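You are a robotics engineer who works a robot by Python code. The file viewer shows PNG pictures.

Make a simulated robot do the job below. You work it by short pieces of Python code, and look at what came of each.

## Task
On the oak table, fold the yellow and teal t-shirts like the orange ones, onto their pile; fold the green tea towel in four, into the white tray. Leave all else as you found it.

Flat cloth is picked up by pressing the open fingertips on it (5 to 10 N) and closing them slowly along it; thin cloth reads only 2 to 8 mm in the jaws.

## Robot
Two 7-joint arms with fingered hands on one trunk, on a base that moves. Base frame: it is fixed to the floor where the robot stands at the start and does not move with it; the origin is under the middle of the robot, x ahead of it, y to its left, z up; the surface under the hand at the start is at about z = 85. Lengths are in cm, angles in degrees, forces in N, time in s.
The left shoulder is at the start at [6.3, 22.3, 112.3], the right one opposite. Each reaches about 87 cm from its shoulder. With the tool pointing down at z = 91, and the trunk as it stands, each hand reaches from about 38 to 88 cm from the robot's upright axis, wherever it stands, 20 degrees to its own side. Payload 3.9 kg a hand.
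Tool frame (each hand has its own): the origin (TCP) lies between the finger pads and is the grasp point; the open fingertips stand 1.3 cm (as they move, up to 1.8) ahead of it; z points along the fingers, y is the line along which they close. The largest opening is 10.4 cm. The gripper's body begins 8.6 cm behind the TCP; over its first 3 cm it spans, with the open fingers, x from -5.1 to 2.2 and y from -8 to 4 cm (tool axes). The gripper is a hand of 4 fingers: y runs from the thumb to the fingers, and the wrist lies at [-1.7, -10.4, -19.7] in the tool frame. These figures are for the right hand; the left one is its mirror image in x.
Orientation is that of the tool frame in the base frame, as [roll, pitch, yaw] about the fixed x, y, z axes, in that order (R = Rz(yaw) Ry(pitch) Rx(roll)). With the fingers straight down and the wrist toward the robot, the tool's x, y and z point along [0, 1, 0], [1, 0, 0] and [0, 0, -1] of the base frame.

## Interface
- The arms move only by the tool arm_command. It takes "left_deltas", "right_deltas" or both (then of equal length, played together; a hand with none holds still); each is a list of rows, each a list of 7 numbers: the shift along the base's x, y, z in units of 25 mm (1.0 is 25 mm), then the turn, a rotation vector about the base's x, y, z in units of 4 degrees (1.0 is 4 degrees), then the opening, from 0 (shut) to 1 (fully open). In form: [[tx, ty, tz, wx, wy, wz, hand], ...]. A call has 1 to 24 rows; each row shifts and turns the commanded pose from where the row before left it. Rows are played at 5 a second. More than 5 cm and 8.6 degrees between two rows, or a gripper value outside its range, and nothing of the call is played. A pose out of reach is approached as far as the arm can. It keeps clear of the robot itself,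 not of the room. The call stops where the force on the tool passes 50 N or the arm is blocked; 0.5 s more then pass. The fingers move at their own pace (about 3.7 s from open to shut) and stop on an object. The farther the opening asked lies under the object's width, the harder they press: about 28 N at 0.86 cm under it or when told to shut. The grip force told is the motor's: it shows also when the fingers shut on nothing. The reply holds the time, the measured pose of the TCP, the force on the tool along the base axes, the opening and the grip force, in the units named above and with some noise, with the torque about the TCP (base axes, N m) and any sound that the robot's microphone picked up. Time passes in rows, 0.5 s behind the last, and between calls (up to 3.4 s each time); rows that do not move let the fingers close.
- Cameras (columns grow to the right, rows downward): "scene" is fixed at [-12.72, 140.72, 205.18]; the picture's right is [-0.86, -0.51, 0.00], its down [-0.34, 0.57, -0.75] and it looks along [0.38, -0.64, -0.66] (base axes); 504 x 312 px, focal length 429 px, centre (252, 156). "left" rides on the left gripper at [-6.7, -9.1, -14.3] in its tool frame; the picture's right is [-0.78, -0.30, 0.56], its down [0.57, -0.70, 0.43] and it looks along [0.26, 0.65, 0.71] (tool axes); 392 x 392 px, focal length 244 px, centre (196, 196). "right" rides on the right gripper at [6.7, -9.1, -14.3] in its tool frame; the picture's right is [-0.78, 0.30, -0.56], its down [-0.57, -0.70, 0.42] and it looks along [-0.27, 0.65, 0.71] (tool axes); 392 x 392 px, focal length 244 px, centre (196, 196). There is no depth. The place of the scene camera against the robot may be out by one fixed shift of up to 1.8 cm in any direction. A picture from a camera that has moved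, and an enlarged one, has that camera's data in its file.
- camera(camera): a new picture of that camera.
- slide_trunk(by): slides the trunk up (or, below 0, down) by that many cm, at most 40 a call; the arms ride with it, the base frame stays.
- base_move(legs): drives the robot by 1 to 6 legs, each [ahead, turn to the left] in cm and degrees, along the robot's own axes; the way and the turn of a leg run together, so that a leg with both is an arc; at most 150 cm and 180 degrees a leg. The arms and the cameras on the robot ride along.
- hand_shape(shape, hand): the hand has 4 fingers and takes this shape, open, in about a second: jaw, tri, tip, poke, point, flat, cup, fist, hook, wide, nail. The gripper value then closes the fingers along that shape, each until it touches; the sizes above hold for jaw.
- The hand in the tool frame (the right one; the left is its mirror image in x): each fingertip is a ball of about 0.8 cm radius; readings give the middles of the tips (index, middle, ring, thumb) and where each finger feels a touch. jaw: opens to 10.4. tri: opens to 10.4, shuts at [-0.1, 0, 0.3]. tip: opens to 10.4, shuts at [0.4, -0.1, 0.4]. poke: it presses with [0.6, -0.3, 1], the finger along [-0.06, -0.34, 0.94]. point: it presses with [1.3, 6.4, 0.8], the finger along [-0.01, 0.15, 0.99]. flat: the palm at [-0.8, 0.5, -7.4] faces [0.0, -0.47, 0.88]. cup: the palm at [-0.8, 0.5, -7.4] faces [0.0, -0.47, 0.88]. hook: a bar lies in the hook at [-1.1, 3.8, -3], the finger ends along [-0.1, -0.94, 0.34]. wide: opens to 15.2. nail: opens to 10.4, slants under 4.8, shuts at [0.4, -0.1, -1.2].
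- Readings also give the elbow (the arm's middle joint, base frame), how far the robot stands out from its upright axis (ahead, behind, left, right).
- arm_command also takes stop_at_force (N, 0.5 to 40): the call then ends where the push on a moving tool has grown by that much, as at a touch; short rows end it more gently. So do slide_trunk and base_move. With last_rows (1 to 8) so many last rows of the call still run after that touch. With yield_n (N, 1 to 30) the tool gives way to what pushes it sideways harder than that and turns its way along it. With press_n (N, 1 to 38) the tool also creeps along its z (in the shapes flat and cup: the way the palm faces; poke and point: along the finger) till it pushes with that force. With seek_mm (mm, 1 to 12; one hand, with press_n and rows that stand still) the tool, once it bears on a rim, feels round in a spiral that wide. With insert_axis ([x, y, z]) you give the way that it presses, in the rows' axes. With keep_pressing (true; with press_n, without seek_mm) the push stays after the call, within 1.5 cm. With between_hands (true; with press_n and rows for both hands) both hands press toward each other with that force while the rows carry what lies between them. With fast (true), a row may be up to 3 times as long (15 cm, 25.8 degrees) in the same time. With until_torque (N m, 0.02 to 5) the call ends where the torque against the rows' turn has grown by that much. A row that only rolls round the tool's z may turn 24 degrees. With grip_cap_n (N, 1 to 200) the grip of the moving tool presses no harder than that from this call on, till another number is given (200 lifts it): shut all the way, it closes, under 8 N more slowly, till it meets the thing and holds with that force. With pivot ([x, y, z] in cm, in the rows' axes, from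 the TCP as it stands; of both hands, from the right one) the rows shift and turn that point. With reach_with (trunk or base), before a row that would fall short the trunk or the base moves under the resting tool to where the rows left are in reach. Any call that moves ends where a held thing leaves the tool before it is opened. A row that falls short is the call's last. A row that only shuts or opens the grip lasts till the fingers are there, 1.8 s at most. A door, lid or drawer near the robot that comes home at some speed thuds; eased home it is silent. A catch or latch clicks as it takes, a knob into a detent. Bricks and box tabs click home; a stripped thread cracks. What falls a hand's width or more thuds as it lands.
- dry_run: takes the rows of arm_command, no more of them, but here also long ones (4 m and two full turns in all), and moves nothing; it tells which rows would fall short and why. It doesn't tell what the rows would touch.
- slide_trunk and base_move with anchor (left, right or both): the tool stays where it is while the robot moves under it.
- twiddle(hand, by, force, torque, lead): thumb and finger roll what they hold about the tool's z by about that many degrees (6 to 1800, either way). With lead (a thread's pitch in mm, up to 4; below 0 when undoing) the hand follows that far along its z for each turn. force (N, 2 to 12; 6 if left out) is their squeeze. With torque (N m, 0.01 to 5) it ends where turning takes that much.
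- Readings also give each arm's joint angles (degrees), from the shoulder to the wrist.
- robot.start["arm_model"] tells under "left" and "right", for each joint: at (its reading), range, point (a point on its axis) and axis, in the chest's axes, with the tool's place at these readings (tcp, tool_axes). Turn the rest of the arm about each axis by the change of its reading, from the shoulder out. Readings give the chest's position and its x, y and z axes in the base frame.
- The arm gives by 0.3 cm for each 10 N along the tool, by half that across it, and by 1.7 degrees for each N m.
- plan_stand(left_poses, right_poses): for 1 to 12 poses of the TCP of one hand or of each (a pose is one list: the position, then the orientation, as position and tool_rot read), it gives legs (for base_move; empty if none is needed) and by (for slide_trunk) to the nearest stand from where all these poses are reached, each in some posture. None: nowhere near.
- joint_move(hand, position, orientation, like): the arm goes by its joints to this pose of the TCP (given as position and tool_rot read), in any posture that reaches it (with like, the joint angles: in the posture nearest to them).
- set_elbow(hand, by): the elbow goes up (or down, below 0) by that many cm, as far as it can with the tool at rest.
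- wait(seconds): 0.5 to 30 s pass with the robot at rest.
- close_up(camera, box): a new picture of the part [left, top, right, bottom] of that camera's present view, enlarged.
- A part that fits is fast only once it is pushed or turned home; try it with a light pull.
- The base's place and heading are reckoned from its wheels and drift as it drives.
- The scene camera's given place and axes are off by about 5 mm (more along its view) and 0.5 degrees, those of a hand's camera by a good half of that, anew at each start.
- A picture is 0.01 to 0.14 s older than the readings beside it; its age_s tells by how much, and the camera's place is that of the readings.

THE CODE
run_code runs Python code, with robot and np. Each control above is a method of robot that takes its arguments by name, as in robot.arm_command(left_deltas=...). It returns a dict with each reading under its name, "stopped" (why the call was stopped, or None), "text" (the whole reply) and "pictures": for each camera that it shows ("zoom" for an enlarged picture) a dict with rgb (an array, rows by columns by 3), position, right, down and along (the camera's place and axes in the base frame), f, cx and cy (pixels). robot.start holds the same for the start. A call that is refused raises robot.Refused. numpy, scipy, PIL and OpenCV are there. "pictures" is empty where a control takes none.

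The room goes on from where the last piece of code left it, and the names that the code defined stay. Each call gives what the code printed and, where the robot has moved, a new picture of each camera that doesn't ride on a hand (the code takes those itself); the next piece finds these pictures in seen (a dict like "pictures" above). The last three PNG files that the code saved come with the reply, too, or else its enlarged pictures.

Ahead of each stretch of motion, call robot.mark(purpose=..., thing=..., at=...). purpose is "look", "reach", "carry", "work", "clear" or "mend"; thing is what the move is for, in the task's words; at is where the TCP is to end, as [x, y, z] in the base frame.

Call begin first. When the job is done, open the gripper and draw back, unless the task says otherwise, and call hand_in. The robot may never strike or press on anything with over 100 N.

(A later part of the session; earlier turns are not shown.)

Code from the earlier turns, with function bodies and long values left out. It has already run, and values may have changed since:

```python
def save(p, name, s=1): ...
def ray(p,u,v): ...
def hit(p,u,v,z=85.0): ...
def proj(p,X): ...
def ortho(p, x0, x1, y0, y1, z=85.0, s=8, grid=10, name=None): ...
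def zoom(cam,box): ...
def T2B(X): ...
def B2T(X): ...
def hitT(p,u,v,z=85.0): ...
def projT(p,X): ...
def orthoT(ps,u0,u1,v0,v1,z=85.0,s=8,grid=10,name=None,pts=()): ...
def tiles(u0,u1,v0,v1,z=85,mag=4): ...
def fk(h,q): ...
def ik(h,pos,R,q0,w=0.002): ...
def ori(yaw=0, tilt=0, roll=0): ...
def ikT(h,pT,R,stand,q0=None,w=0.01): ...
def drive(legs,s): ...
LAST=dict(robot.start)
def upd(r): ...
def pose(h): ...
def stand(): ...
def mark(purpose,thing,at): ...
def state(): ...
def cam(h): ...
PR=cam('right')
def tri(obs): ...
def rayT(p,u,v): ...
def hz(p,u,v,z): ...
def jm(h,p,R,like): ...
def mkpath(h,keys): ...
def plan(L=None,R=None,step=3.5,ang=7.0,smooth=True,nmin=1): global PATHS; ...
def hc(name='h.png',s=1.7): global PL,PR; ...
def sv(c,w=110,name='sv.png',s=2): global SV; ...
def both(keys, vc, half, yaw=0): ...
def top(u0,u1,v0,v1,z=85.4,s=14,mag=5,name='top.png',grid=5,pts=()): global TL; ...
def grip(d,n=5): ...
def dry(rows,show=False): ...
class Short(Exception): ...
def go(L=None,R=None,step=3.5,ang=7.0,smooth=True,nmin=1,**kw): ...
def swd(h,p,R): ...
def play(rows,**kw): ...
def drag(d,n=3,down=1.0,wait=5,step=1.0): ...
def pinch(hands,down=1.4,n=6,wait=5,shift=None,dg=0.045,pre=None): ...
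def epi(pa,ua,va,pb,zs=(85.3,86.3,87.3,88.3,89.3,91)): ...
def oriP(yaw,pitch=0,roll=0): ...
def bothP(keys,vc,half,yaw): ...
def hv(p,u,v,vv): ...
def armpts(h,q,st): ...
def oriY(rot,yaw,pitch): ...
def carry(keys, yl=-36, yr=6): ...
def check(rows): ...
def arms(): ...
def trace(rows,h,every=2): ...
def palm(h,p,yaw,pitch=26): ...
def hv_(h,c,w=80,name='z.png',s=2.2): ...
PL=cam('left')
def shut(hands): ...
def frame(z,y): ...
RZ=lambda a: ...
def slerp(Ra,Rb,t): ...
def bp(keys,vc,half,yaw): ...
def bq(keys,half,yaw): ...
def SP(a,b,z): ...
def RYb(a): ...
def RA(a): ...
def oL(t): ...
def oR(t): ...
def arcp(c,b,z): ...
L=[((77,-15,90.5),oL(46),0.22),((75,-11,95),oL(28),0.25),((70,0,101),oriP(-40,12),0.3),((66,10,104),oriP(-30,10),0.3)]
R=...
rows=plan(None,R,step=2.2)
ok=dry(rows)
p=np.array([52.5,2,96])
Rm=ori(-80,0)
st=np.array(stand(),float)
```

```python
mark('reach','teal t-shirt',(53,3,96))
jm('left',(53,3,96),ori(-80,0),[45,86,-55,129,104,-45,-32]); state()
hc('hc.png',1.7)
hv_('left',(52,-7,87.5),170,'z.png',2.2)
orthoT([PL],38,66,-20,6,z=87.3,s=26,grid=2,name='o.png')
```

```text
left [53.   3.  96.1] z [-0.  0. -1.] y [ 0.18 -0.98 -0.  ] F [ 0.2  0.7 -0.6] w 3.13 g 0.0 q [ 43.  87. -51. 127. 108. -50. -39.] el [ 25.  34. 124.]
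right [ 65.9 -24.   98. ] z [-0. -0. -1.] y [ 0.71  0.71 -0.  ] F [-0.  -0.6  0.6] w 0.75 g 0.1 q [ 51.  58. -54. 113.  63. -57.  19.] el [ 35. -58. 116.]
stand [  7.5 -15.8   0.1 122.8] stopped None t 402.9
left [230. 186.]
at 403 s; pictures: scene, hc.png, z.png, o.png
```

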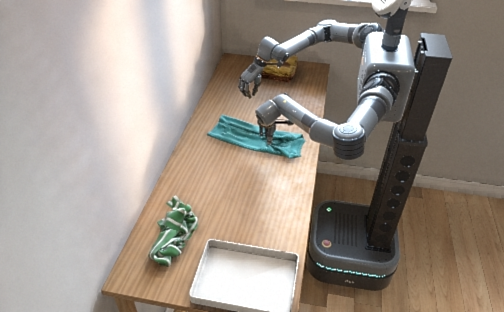

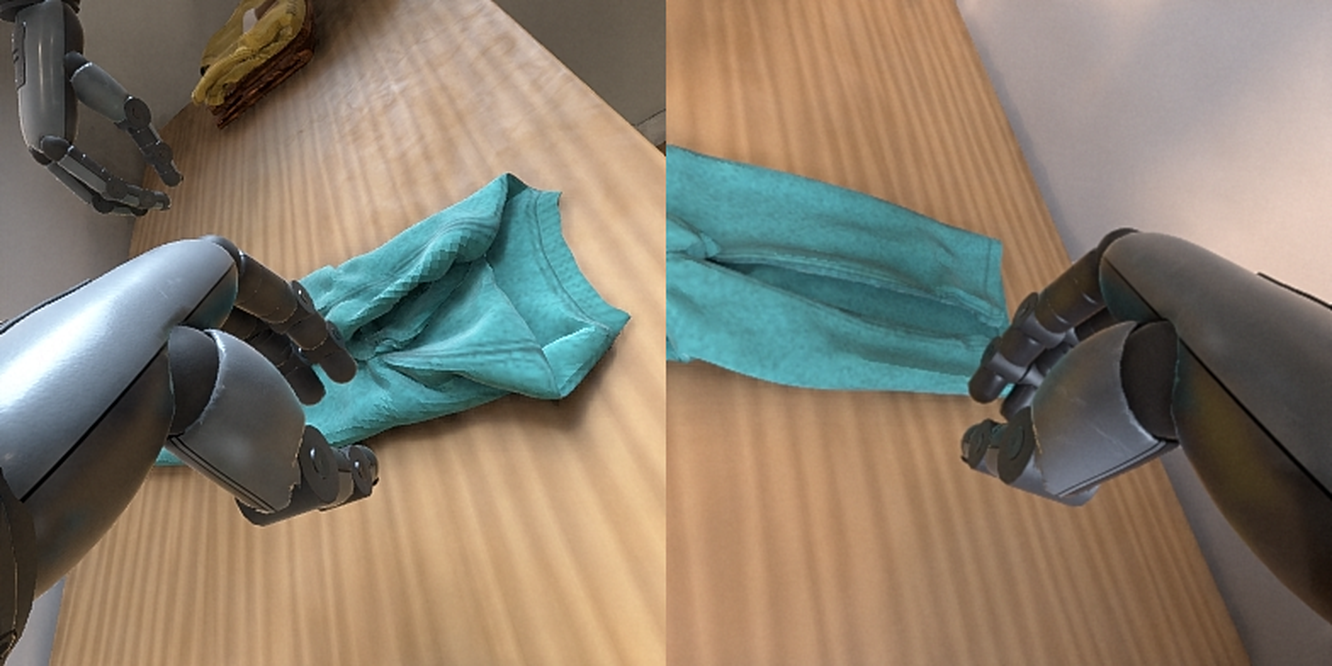

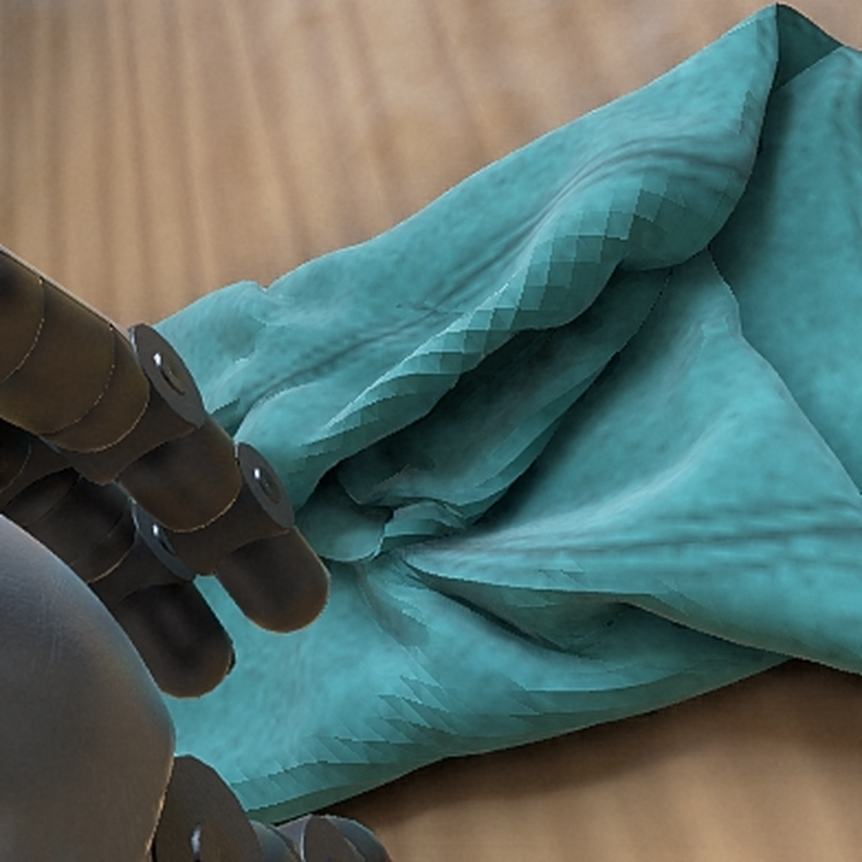

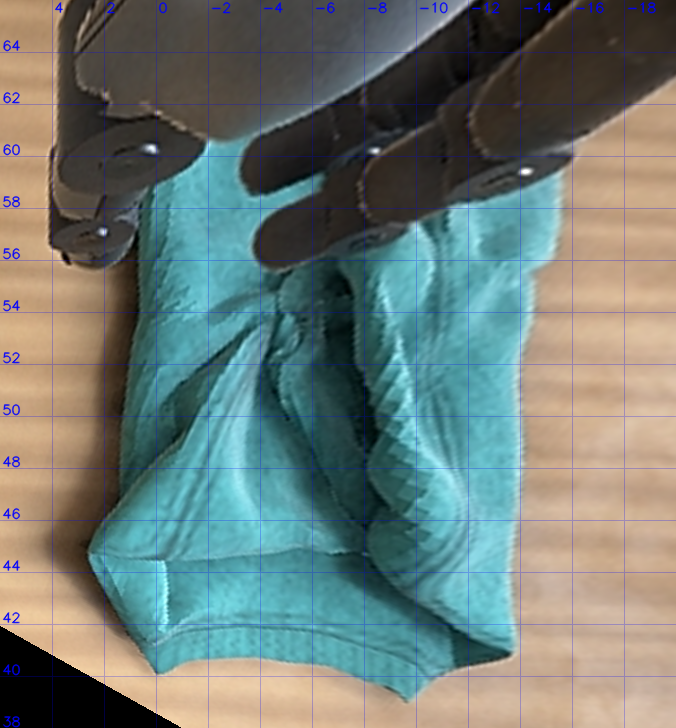

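```python
Rp=ori(-95,0)
mark('reach','teal t-shirt',(51,-5.5,87.6))
go([((51.5,-3,92.5),ori(-90,0),0.17),((50.8,-5.2,89.6),Rp,0.16)],None,step=2.2)
hv_('left',(51,-5.5,87.5),130,'z.png',2)
for X in [(50.8,-3.6,87.2),(50.8,-5.2,87.2),(50.8,-6.8,87.2)]: print(X,projT(cam('left'),np.array(X)))
state()
```

```text
left [209. 250.]
(50.8, -3.6, 87.2) [222.64 269.95]
(50.8, -5.2, 87.2) [213.96 252.82]
(50.8, -6.8, 87.2) [206.19 237.48]
left [50.8 -5.2 89.5] z [-0.  0. -1.] y [-0.09 -1.    0.  ] F [ 0.1  0.7 -0.2] w 1.45 g 0.1 q [ 44.  69. -59. 124.  96. -53. -42.] el [ 30.  31. 117.]
right [ 66. -24.  98.] z [-0.  0. -1.] y [ 0.71  0.71 -0.  ] F [ 0.1 -0.5  0.6] w 0.75 g 0.0 q [ 51.  58. -54. 113.  63. -57.  19.] el [ 35. -58. 116.]
stand [  7.5 -15.8   0.1 122.8] stopped None t 404.4
at 404 s; pictures: scene, z.png
```

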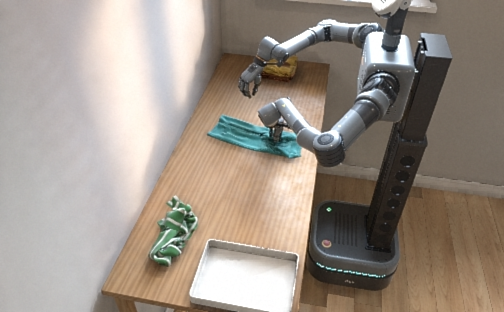

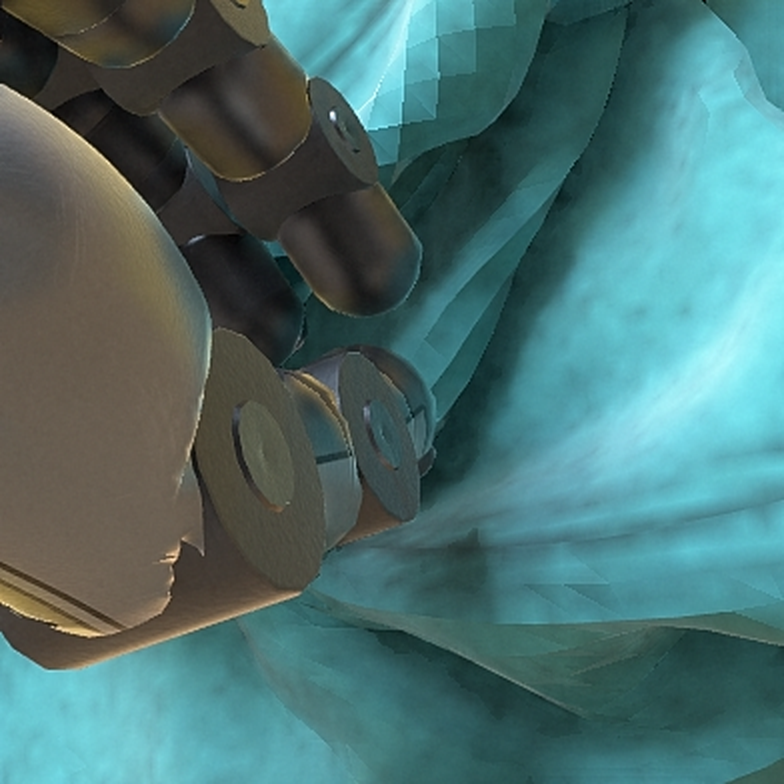

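```python
go([((50.8,-5.8,87.5),Rp,0.16)],None,step=1.2)
shut(['left'])
mark('work','teal t-shirt',(50,-1,89))
go([((50.5,-4.3,89.3),Rp,0)],None,step=1.2); state()
hv_('left',(51,-5.5,87.5),170,'z.png',2)
sv((50,-7,87),50,'sv.png',2)
```

```text
left [50.8 -5.7 87.5] z [-0. -0. -1.] y [-0.09 -1.    0.  ] F [0.3 0.1 0.1] w 0.14 g 28.2 q [ 44.  67. -62. 122.  94. -51. -43.] el [ 31.  30. 116.]
right [ 65.9 -24.   98. ] z [-0.  0. -1.] y [ 0.71  0.71 -0.  ] F [ 0.2 -0.5  0.6] w 0.75 g 0.1 q [ 51.  58. -54. 113.  64. -58.  19.] el [ 35. -58. 116.]
stand [  7.5 -15.8   0.1 122.7] stopped None t 407.2
['stopped in row 2 (left hand): the held thing left the tool; the commanded pose is now the measured one']
STOPPED stopped in row 2 (left hand): the held thing left the tool; the commanded pose is now the measured one
left [50.5 -4.3 89.3] z [ 0.01 -0.   -1.  ] y [-0.08 -1.   -0.  ] F [ 0.1  0.4 -0.4] w 0.06 g 27.7 q [ 44.  71. -60. 125.  96. -52. -44.] el [ 30.  31. 118.]
right [ 65.9 -24.   98. ] z [-0. -0. -1.] y [ 0.71  0.71 -0.  ] F [ 0.4 -0.5  0.6] w 0.75 g 0.0 q [ 51.  58. -54. 113.  64. -58.  19.] el [ 35. -58. 116.]
stand [  7.5 -15.8   0.1 122.7] stopped stopped in row 2 (left hand): the held thing left the tool; the commanded pose is now the measured one t 408.1
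Traceback (most recent call last):
  File "code135", line 4, in <module>
    go([((50.5,-4.3,89.3),Rp,0)],None,step=1.2); state()
    ~~^^^^^^^^^^^^^^^^^^^^^^^^^^^^^^^^^^^^^^^^^
  File "code19", line 28, in go
    return play(rows,**kw)
  File "code26", line 10, in play
    print('STOPPED',r['stopped']); state(); raise Short()
                                            ^^^^^^^^^^^^^
Short
at 408 s; pictures: scene
```

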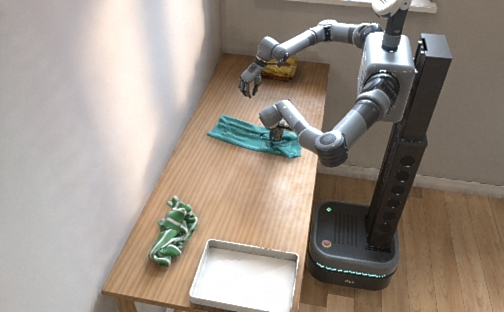

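```python
hv_('left',(51,-5.5,87.5),170,'z.png',2)
sv((50,-7,87),50,'sv.png',2)
```

```text
left [200. 243.]
at 408 s; pictures: z.png, sv.png
```

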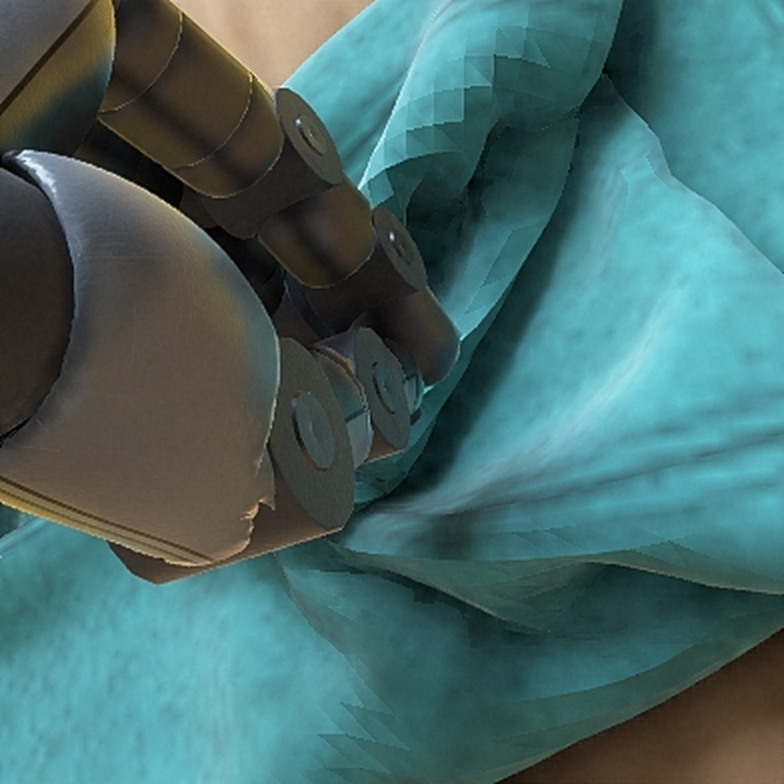

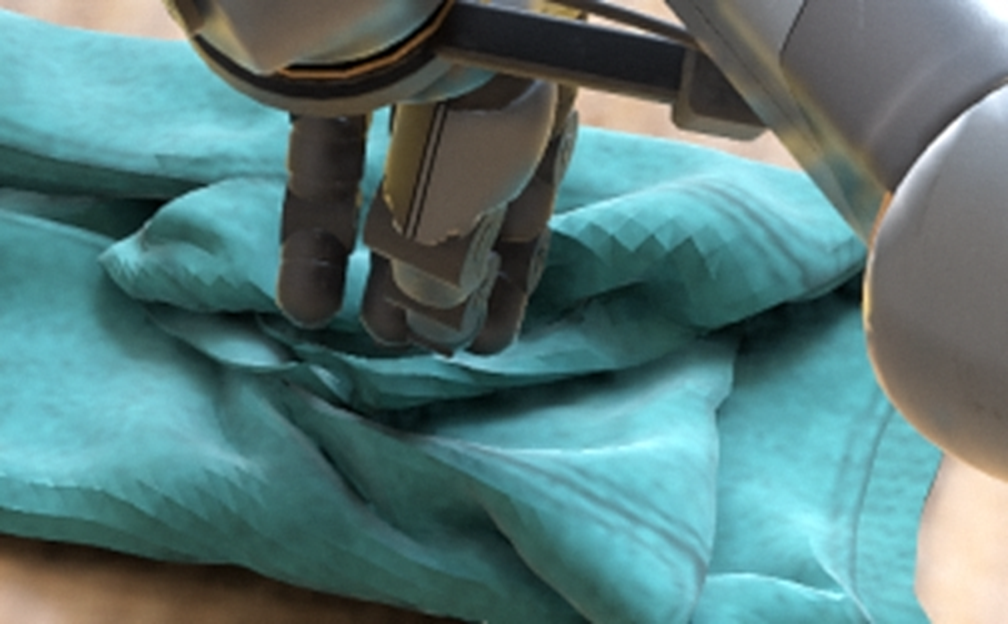

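```python
mark('mend','teal t-shirt',(51.2,-5.7,86.9))
go([((51,-5.4,89.4),Rp,0.21),((51.2,-5.7,89.2),Rp,0.21)],None,step=1.2,nmin=2)
go([((51.2,-5.7,86.9),Rp,0.21)],None,step=0.8)
shut(['left'])
try:
    go([((51,-4.8,88.6),Rp,0)],None,step=1.0); state()
except Short: pass
hv_('left',(51,-5.5,87.5),170,'z.png',2)
sv((50,-7,87),50,'sv.png',2)
```

```text
left [51.2 -5.8 87. ] z [ 0.01 -0.   -1.  ] y [-0.09 -1.   -0.  ] F [ 0.3 -0.7  2.8] w 0.32 g 27.6 q [ 44.  66. -62. 121.  93. -51. -43.] el [ 31.  30. 116.]
right [ 65.9 -24.1  98. ] z [-0.  0. -1.] y [ 0.71  0.71 -0.  ] F [-0.1 -0.3  0.3] w 0.75 g 0.0 q [ 51.  58. -54. 113.  64. -58.  19.] el [ 35. -58. 116.]
stand [  7.5 -15.8   0.1 122.7] stopped None t 412.1
left [50.9 -4.8 88.5] z [-0. -0. -1.] y [-0.09 -1.    0.  ] F [ 0.3  0.4 -0.2] w 0.09 g 28.1 q [ 44.  69. -60. 122.  96. -53. -45.] el [ 30.  31. 117.]
right [ 65.9 -24.   98. ] z [-0. -0. -1.] y [ 0.71  0.71 -0.  ] F [-0.  -0.3  0.3] w 0.75 g 0.0 q [ 51.  58. -54. 113.  64. -58.  19.] el [ 35. -58. 116.]
stand [  7.5 -15.8   0.1 122.7] stopped None t 413.3
left [201. 241.]
at 413 s; pictures: scene, z.png, sv.png
```

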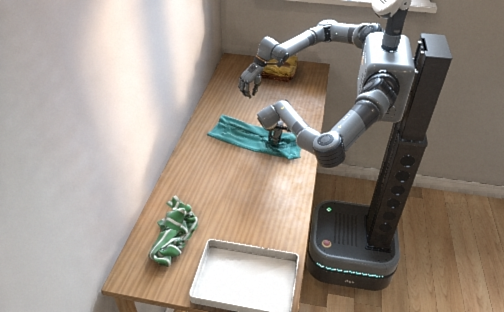

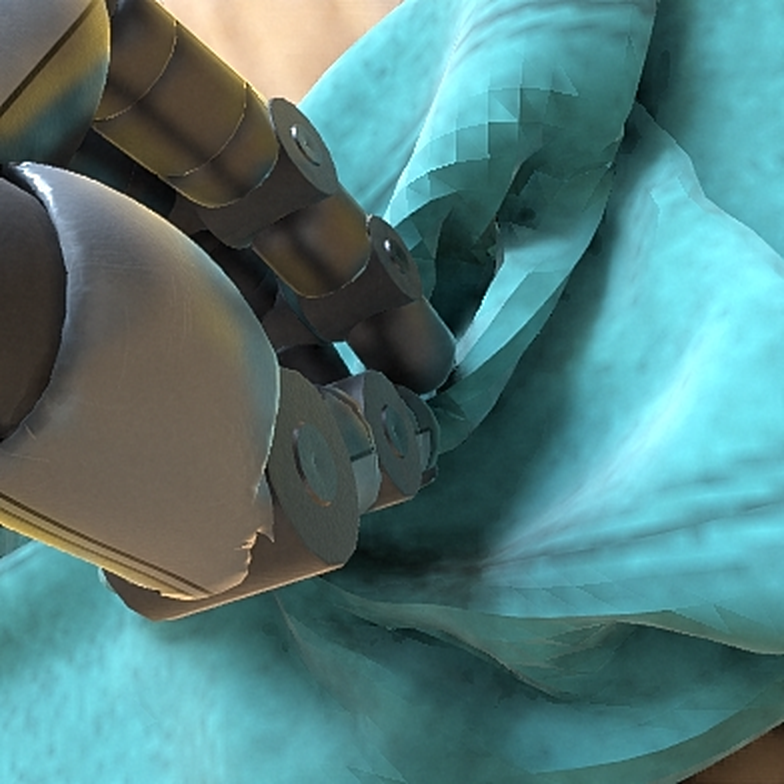

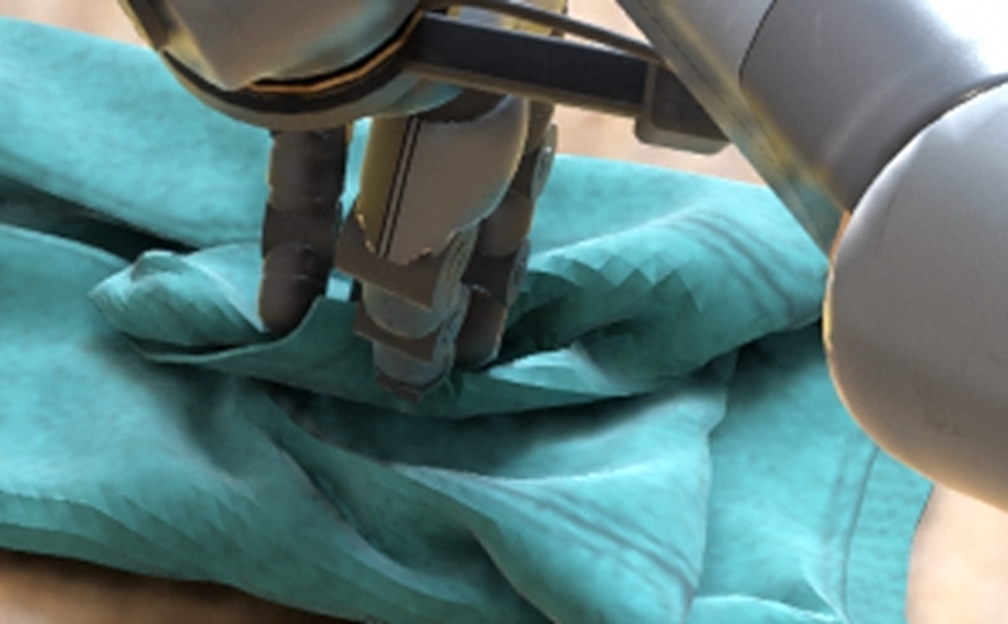

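```python
top(34,88,-30,12,z=85.6,s=14)
pl=cam('left'); orthoT([pl],38,66,-20,6,z=86.5,s=26,grid=2,name='o.png')
pr=cam('right'); save(pr,'r.png',2)
```

```text
at 413 s; pictures: top.png, o.png, r.png
```

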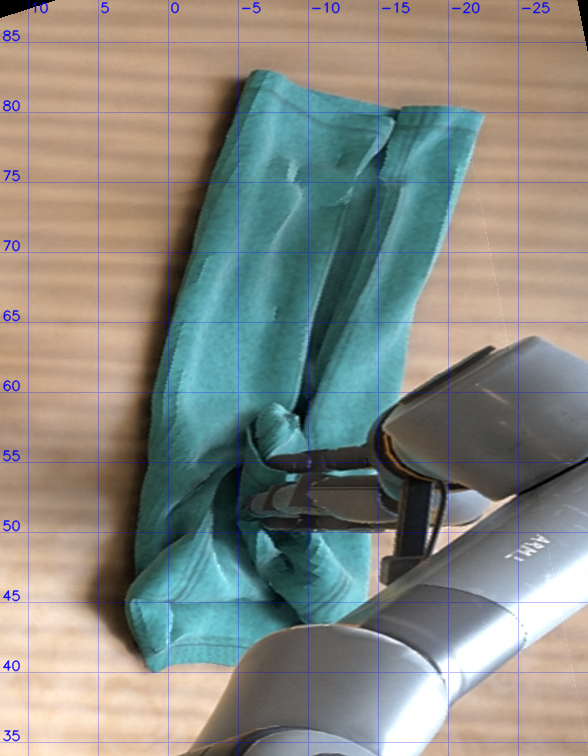

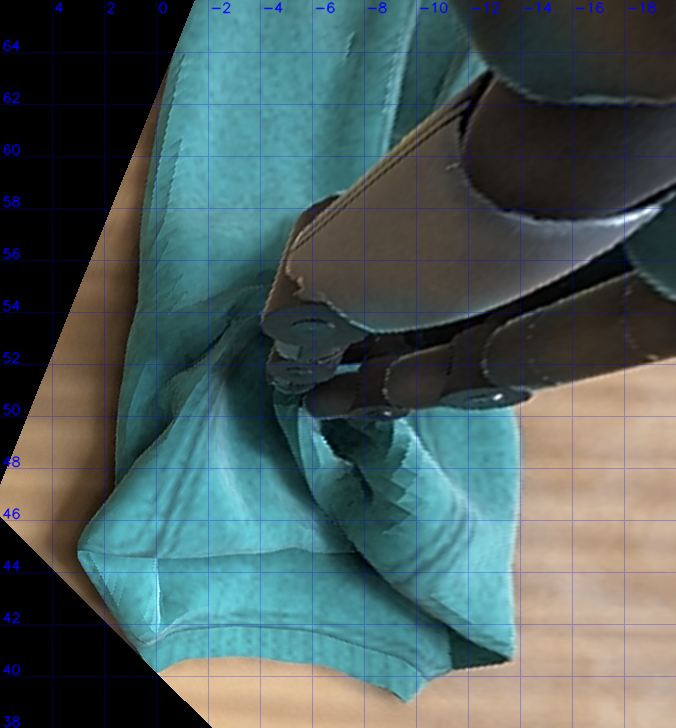

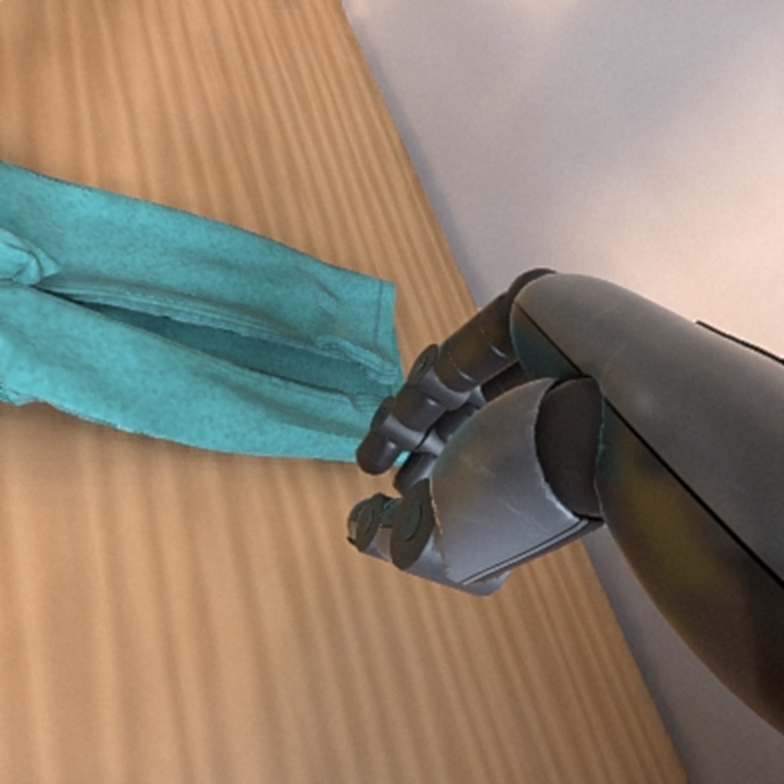

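```python
mark('work','teal t-shirt',(52,-14,87.1))
Rr=ori(88,32)
L=[((50.8,-4.2,88.7),ori(-95,15),0),((50.7,-3.5,88.7),ori(-95,30),0),((50.7,-3.3,88.6),ori(-95,32),0)]
R=[((57,-19,95),ori(70,18),0.06),((52.5,-13,90.5),Rr,0.06),((52,-11.3,87.3),Rr,0.06)]
rows=plan(L,R,step=2.5); check(rows); ok=dry(rows); print(ok)
if ok:
    go(L,R,step=2.5); state()
    go(None,[((52,-12.5,87.1),Rr,0.06),((52,-14.3,87.1),Rr,0.06)],step=0.9); state()
    hc('hc.png',1.7)
    sv((50,-7,87),50,'sv.png',2)
```

```text
left {'elv': 31.0, 'elz': 112.0, 'w5v': 2.0, 'w5z': 105.0, 'wv': 5.0, 'wz': 100.0} [ 22.  66. -39. 106. 136. -57. -87.] 0.0
right {'elv': -61.0, 'elz': 105.0, 'w5v': -32.0, 'w5z': 103.0, 'wv': -35.0, 'wz': 98.0} [ 28.  46. -50. 111. 103. -37. -58.] 0.0
True
left [50.7 -3.2 88.6] z [-0.04 -0.53 -0.85] y [-0.07 -0.85  0.53] F [ 0.1  0.2 -0.6] w 0.0 g 27.5 q [ 24.  67. -41. 106. 137. -57. -87.] el [ 25.  32. 112.]
right [ 52.1 -11.3  87.3] z [ 0.01  0.53 -0.85] y [0.03 0.85 0.53] F [-0.2 -0.5  1.7] w 0.7 g 0.0 q [ 30.  48. -52. 111. 106. -35. -59.] el [ 30. -56. 106.]
stand [  7.5 -15.8   0.1 122.7] stopped None t 416.5
left [50.7 -3.2 88.6] z [-0.04 -0.53 -0.85] y [-0.07 -0.85  0.53] F [ 0.1  0.2 -0.6] w 0.0 g 27.5 q [ 24.  67. -41. 106. 137. -57. -87.] el [ 25.  32. 112.]
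right [ 52.  -14.3  87. ] z [ 0.02  0.53 -0.85] y [0.03 0.85 0.53] F [0.5 0.3 1.8] w 0.61 g 0.0 q [ 26.  50. -48. 112. 110. -38. -64.] el [ 28. -58. 106.]
stand [  7.5 -15.8   0.1 122.7] stopped None t 417.9
at 418 s; pictures: scene, hc.png, sv.png
```

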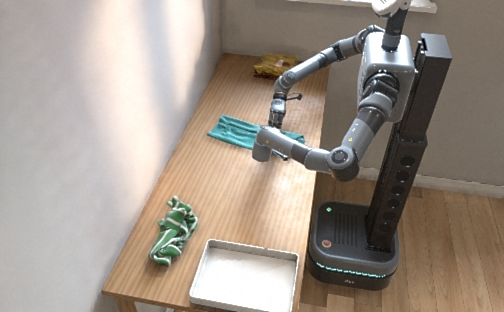

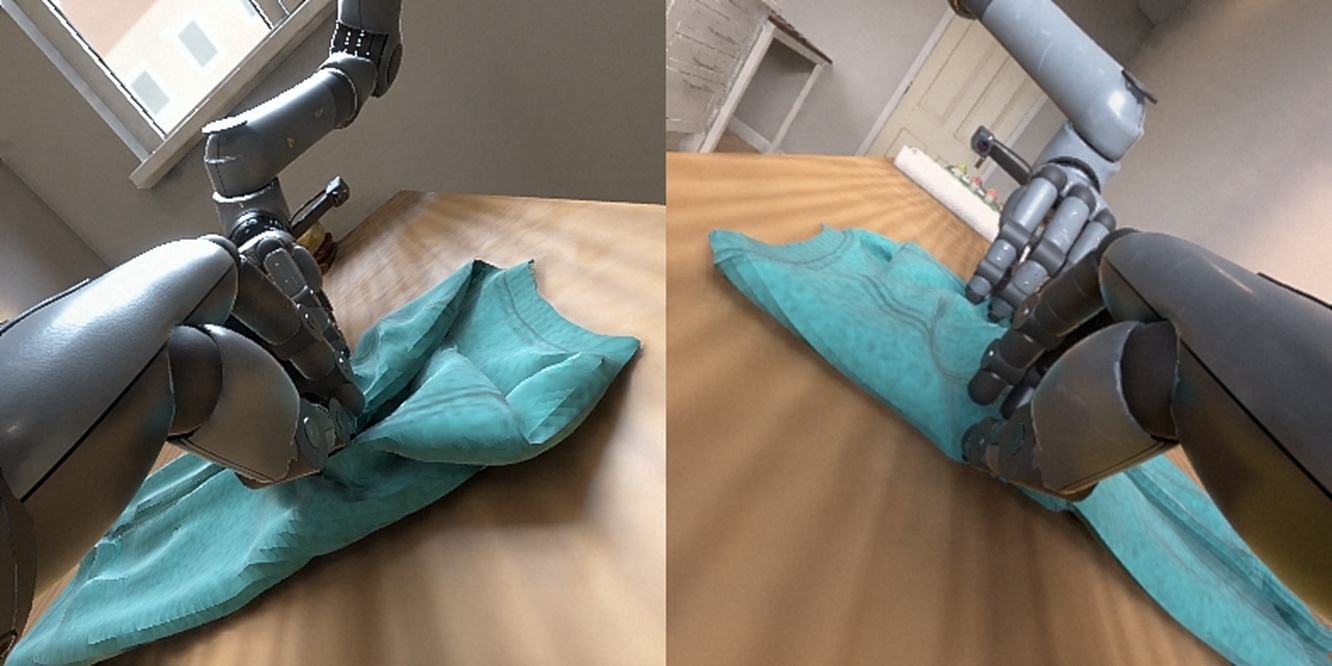

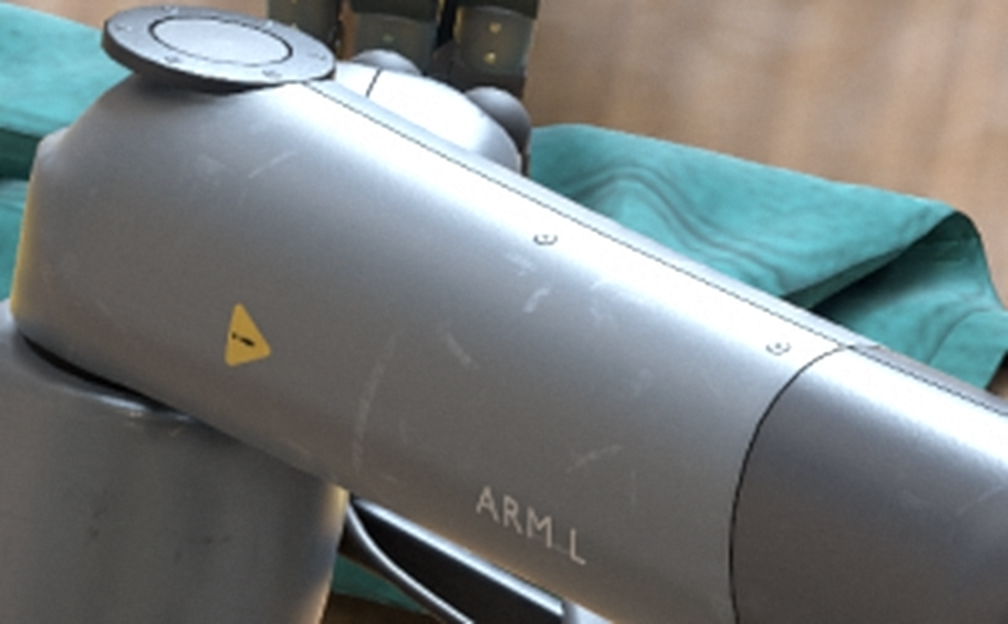

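```python
hv_('left',(50,-5.5,87.5),150,'z.png',2)
hv_('right',(50,-7,87.5),150,'z2.png',2)
```

```text
left [213. 234.]
right [177. 189.]
at 418 s; pictures: z.png, z2.png
```

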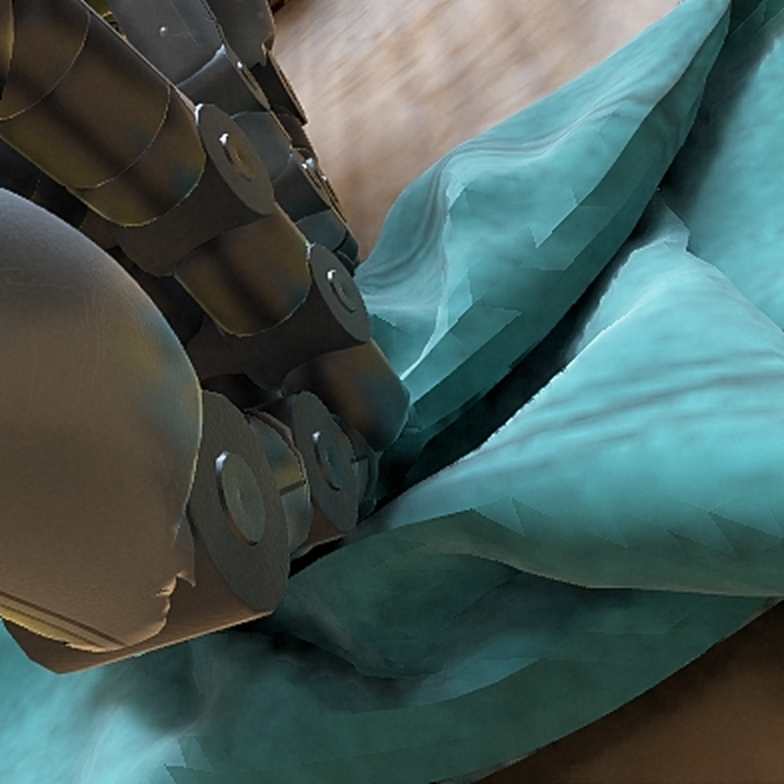

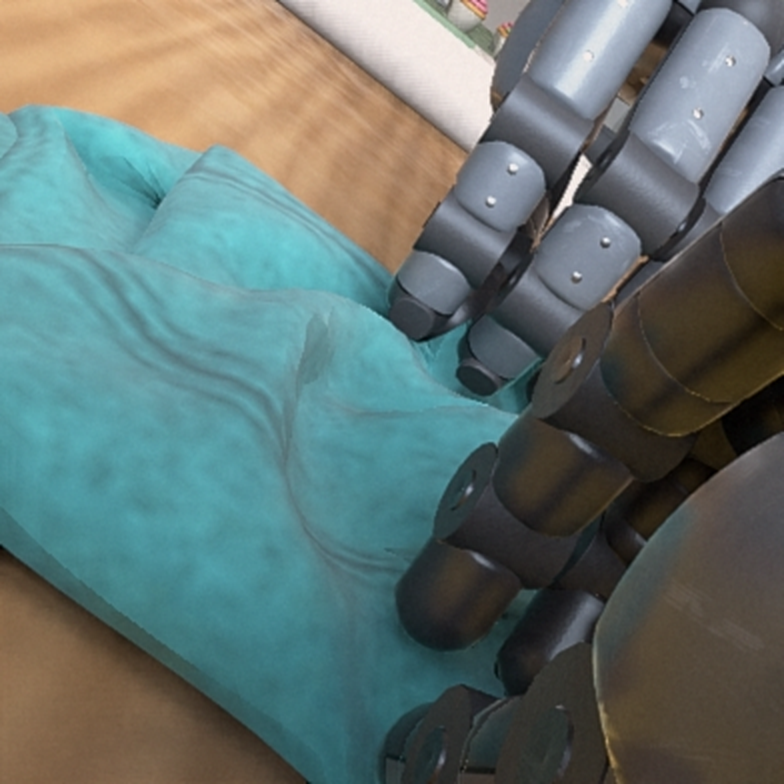

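```python
try:
    go([((50.6,-1.6,89.0),ori(-95,36),0)],None,step=0.9)
except Short: pass
mark('clear','teal t-shirt',(68,2,99))
grip({'left':0.2},3)
L=[((50.8,0.8,92),ori(-92,30),0.25),((56,5,97),ori(-70,12),0.35),((66,4,100),oriP(-38,5),0.42)]
R=[((52,-15.5,90),Rr,0.1),((56,-21,96),ori(60,15),0.3),((64,-26,100),oriP(20,5),0.42)]
rows=plan(L,R,step=3.2); check(rows); ok=dry(rows); print(ok)
if ok:
    go(L,R,step=3.2); state()
    top(34,88,-30,12,z=85.6,s=14)
    hc('hc.png',1.7)
    sv((50,-7,87),50,'sv.png',2)
```

```text
left {'elv': 32.0, 'elz': 112.0, 'w5v': 8.0, 'w5z': 105.0, 'wv': 12.0, 'wz': 99.0} [ 45.  78. -51. 120.  68. -46.  18.] 0.0
right {'elv': -62.0, 'elz': 106.0, 'w5v': -33.0, 'w5z': 103.0, 'wv': -36.0, 'wz': 98.0} [ 36.  53. -43. 124.  34. -74.  46.] 0.0
True
left [ 66.   4. 100.] z [ 0.08 -0.   -1.  ] y [ 0.79 -0.61  0.07] F [ 0.6  0.3 -0.2] w 4.32 g 0.0 q [ 49.  78. -55. 119.  69. -44.  18.] el [ 29.  32. 122.]
right [ 64.  -26.  100.1] z [ 0.09  0.   -1.  ] y [0.94 0.34 0.08] F [ 0.1 -0.6  0.4] w 4.23 g 0.0 q [ 40.  58. -48. 125.  37. -70.  50.] el [ 33. -59. 113.]
stand [  7.5 -15.8   0.1 122.8] stopped None t 423.3
at 423 s; pictures: scene, top.png, hc.png, sv.png
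```

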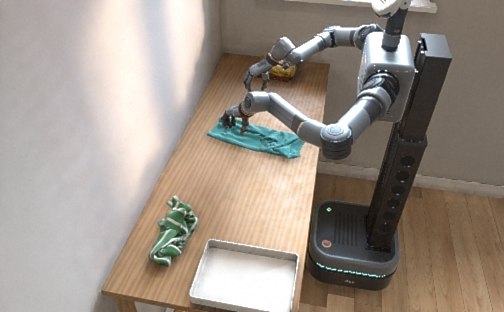

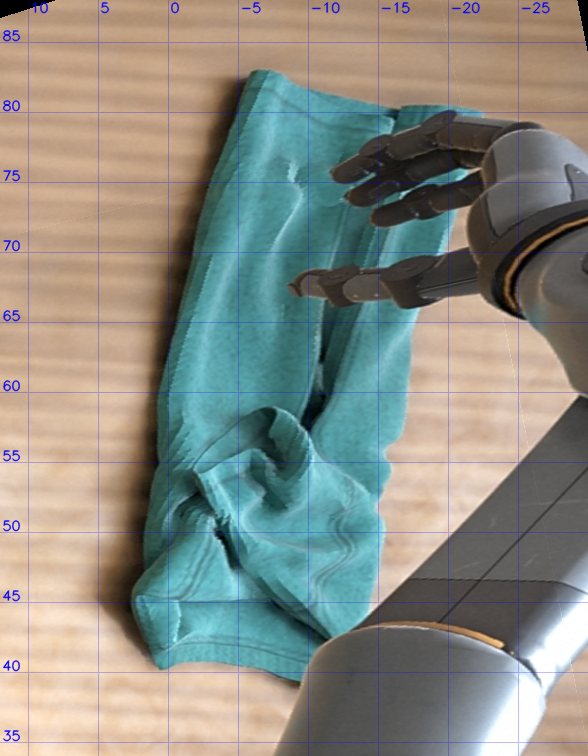

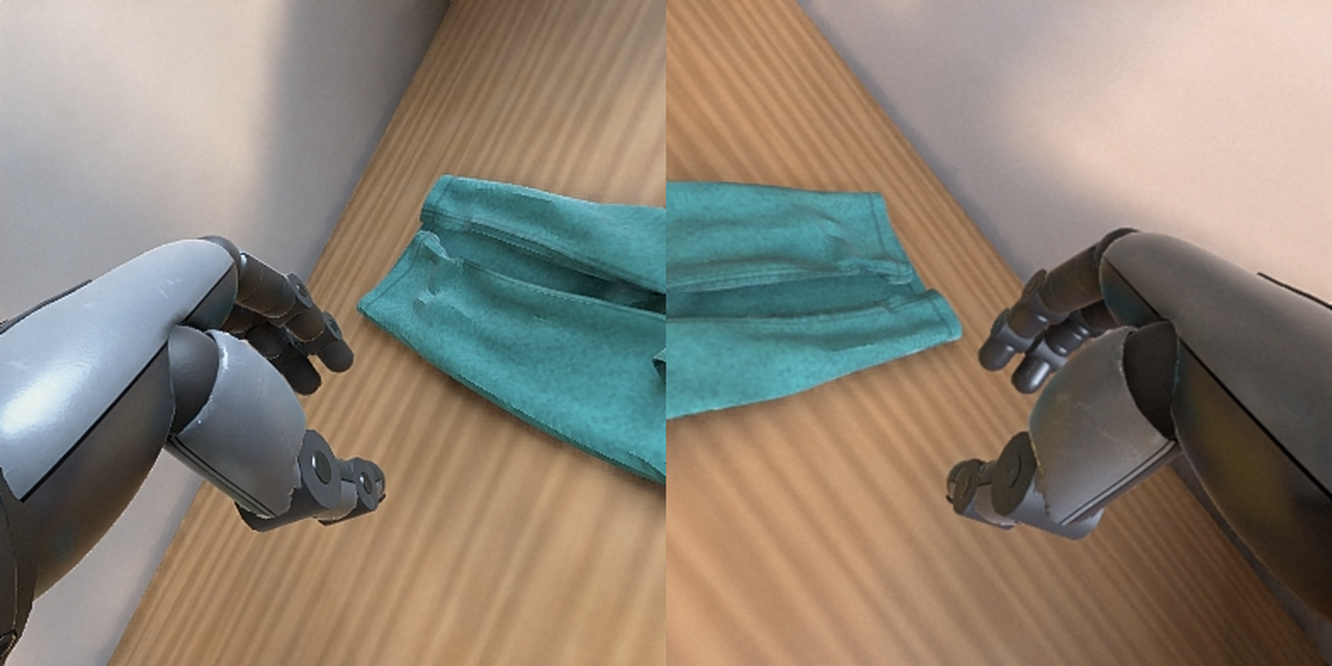

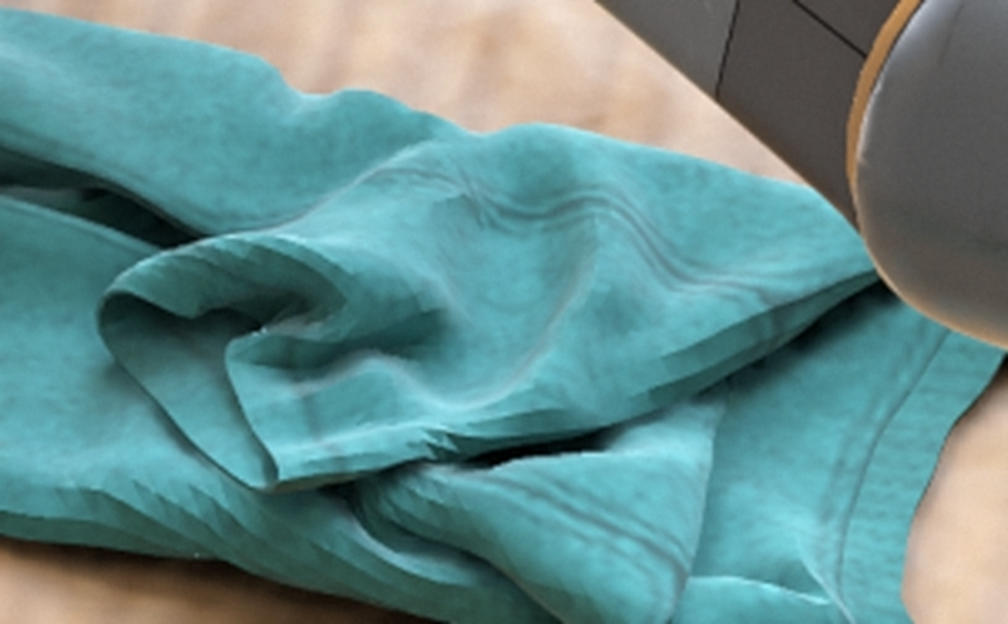

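```python
def hpose(uc,vc,z,pitch,rot,half=5.5,yl=-21,yr=21):
    Rz_=RZ(rot); b=Rz_@np.array([0,1,0.])
    c=np.array([uc,vc,z],float)
    return (c+half*b,Rz_@oriP(yl,pitch)),(c-half*b,Rz_@oriP(yr,pitch))
HK=[(79.6,-13.6,86.4,8,-10),(79,-12.5,91,12,-9),(73,-10,98,25,-7),(62,-7.8,101.5,38,-5),(52,-6.6,98,48,-4),(44.5,-5.9,91.5,55,-4)]
for chest in (122.7,127.7):
    s2=np.array([0.5,-15.8,0.1,chest])
    qL=np.array(LAST['left_joint angles']); qR=np.array(LAST['right_joint angles'])
    for k in HK:
        l,r_=hpose(*k)
        a=ikT('left',l[0],l[1],s2,qL); b=ikT('right',r_[0],r_[1],s2,qR); qL=a[0]; qR=b[0]
        print(chest,k,qL.round(),round(a[1],1),qR.round(),round(b[1],1))
```

```text
122.7 (79.6, -13.6, 86.4, 8, -10) [ 68.  19. -67.  36.  73. -31.  -2.] 0.2 [ 62.  15. -65.  46.  31. -41.  48.] 0.1
122.7 (79, -12.5, 91, 12, -9) [ 64.  30. -65.  57.  57. -33.  14.] 0.0 [ 61.  20. -64.  58.  25. -47.  52.] 0.0
122.7 (73, -10, 98, 25, -7) [ 44.  43. -49.  91.  25. -38.  32.] 0.0 [ 54.  29. -62.  85.   4. -58.  62.] 0.0
122.7 (62, -7.8, 101.5, 38, -5) [ 16.  47. -35. 119.  -3. -40.  40.] 0.0 [ 45.  34. -66. 109. -18. -70.  69.] 0.0
122.7 (52, -6.6, 98, 48, -4) [-16.  32. -27. 128. -31. -23.  36.] 0.0 [ 36.  34. -79. 115. -43. -78.  77.] 0.0
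122.7 (44.5, -5.9, 91.5, 55, -4) [-15.  61. -41. 120. -94. -38. 116.] 0.1 [ 30.  31. -91. 108. -62. -85.  87.] 0.0
127.7 (79.6, -13.6, 86.4, 8, -10) [ 67.  11. -71.  24.  83. -25. -12.] 1.2 [ 63.   8. -71.  31.  34. -32.  48.] 0.2
127.7 (79, -12.5, 91, 12, -9) [ 63.  25. -68.  47.  60. -27.  11.] 0.1 [ 61.  17. -69.  49.  24. -39.  55.] 0.0
127.7 (73, -10, 98, 25, -7) [ 39.  38. -47.  86.  20. -34.  30.] 0.0 [ 52.  27. -66.  80.  -0. -53.  67.] 0.0
127.7 (62, -7.8, 101.5, 38, -5) [ 10.  38. -33. 114.  -8. -34.  34.] 0.0 [ 42.  33. -70. 103. -24. -66.  74.] 0.0
127.7 (52, -6.6, 98, 48, -4) [-20.  21. -25. 121. -30. -13.  25.] 0.0 [ 34.  33. -81. 108. -48. -75.  84.] 0.0
127.7 (44.5, -5.9, 91.5, 55, -4) [-39.   6. -21. 114. -30.  15.   8.] 0.0 [ 28.  29. -92.  98. -66. -83.  94.] 0.0
at 423 s; pictures: none, as the robot has not moved
```

```python
mark('reach','teal t-shirt',(80,-13.6,88.8))
l1,r1=hpose(74,-12.5,96,3,-10,half=8); l2,r2=hpose(79.8,-13.4,89.5,3,-10,half=5.5)
L=[(*l1,0.42),(*l2,0.4)]; R=[(*r1,0.42),(*r2,0.4)]
rows=plan(L,R,step=3.2); check(rows); ok=dry(rows); print(ok)
if ok:
    go(L,R,step=3.2); state()
    hc('hc.png',1.7)
    orthoT([PL],68,88,-26,0,z=86.2,s=24,grid=2,name='o.png',pts=[l2[0][:2],r2[0][:2]])
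    orthoT([PR],68,88,-26,0,z=86.2,s=24,grid=2,name='o2.png',pts=[l2[0][:2],r2[0][:2]])
```

```text
left {'elv': 16.0, 'elz': 114.0, 'w5v': -5.0, 'w5z': 107.0, 'wv': -1.0, 'wz': 109.0} [ 61.  36. -67.  71.  58. -42.  21.] 0.0
right {'elv': -59.0, 'elz': 110.0, 'w5v': -29.0, 'w5z': 105.0, 'wv': -31.0, 'wz': 109.0} [ 56.  27. -61.  74.  31. -58.  52.] 0.0
True
left [80.8 -7.9 89.4] z [ 0.05 -0.01 -1.  ] y [ 0.85 -0.52  0.05] F [0.  0.1 0. ] w 4.15 g 0.1 q [ 61.  35. -66.  70.  59. -42.  19.] el [ 41.  16. 114.]
right [ 78.9 -18.8  89.4] z [ 0.05 -0.01 -1.  ] y [0.98 0.2  0.05] F [ 0.  -0.5  0.6] w 4.18 g 0.1 q [ 56.  27. -61.  74.  31. -57.  51.] el [ 41. -44. 110.]
stand [  7.5 -15.8   0.1 122.8] stopped None t 426.0
at 426 s; pictures: scene, hc.png, o.png, o2.png
```

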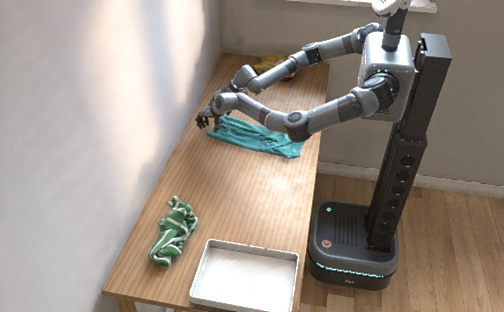

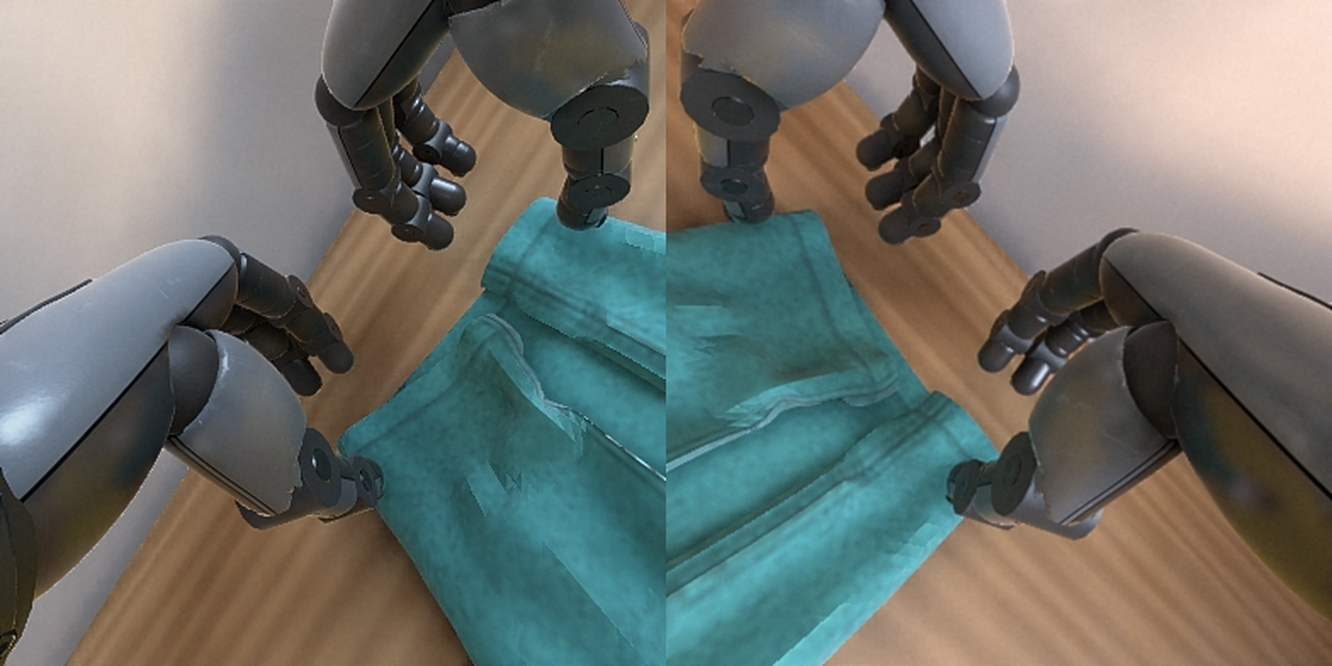

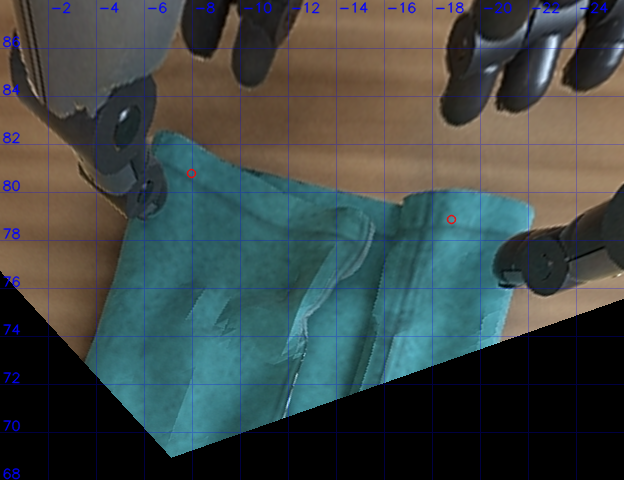

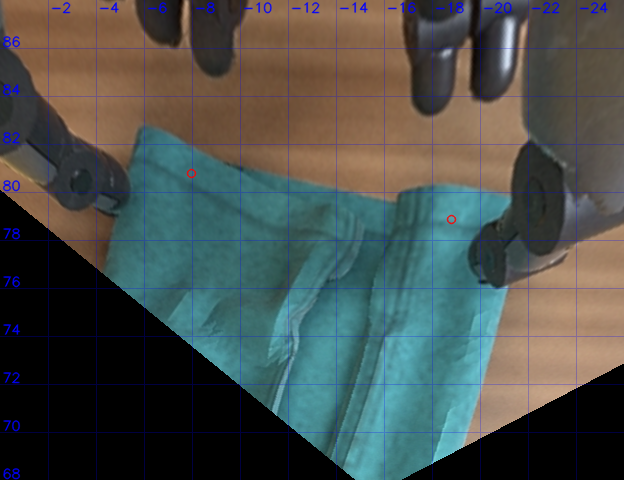

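```python
go([((80.0,-8.3,88.4),l2[1],0.4)],[((78.2,-18.8,88.4),r2[1],0.4)],step=2)
pinch(['left','right'],down=1.5,n=6)
hc('hc.png',1.7)
top(34,88,-30,12,z=85.6,s=12)
```

```text
left [80.  -8.4 86.4] z [ 0.06 -0.01 -1.  ] y [ 0.86 -0.51  0.06] F [-0.3  0.2  6.6] w 0.81 g 28.0 q [ 59.  33. -67.  68.  55. -39.  21.] el [ 41.  16. 112.]
right [ 78.3 -18.7  86.4] z [ 0.05 -0.01 -1.  ] y [0.98 0.19 0.05] F [-0.7 -0.4  6.5] w 0.78 g 28.0 q [ 53.  26. -62.  71.  28. -54.  53.] el [ 40. -44. 109.]
stand [  7.5 -15.8   0.1 122.8] stopped None t 433.9
at 434 s; pictures: scene, hc.png, top.png
```

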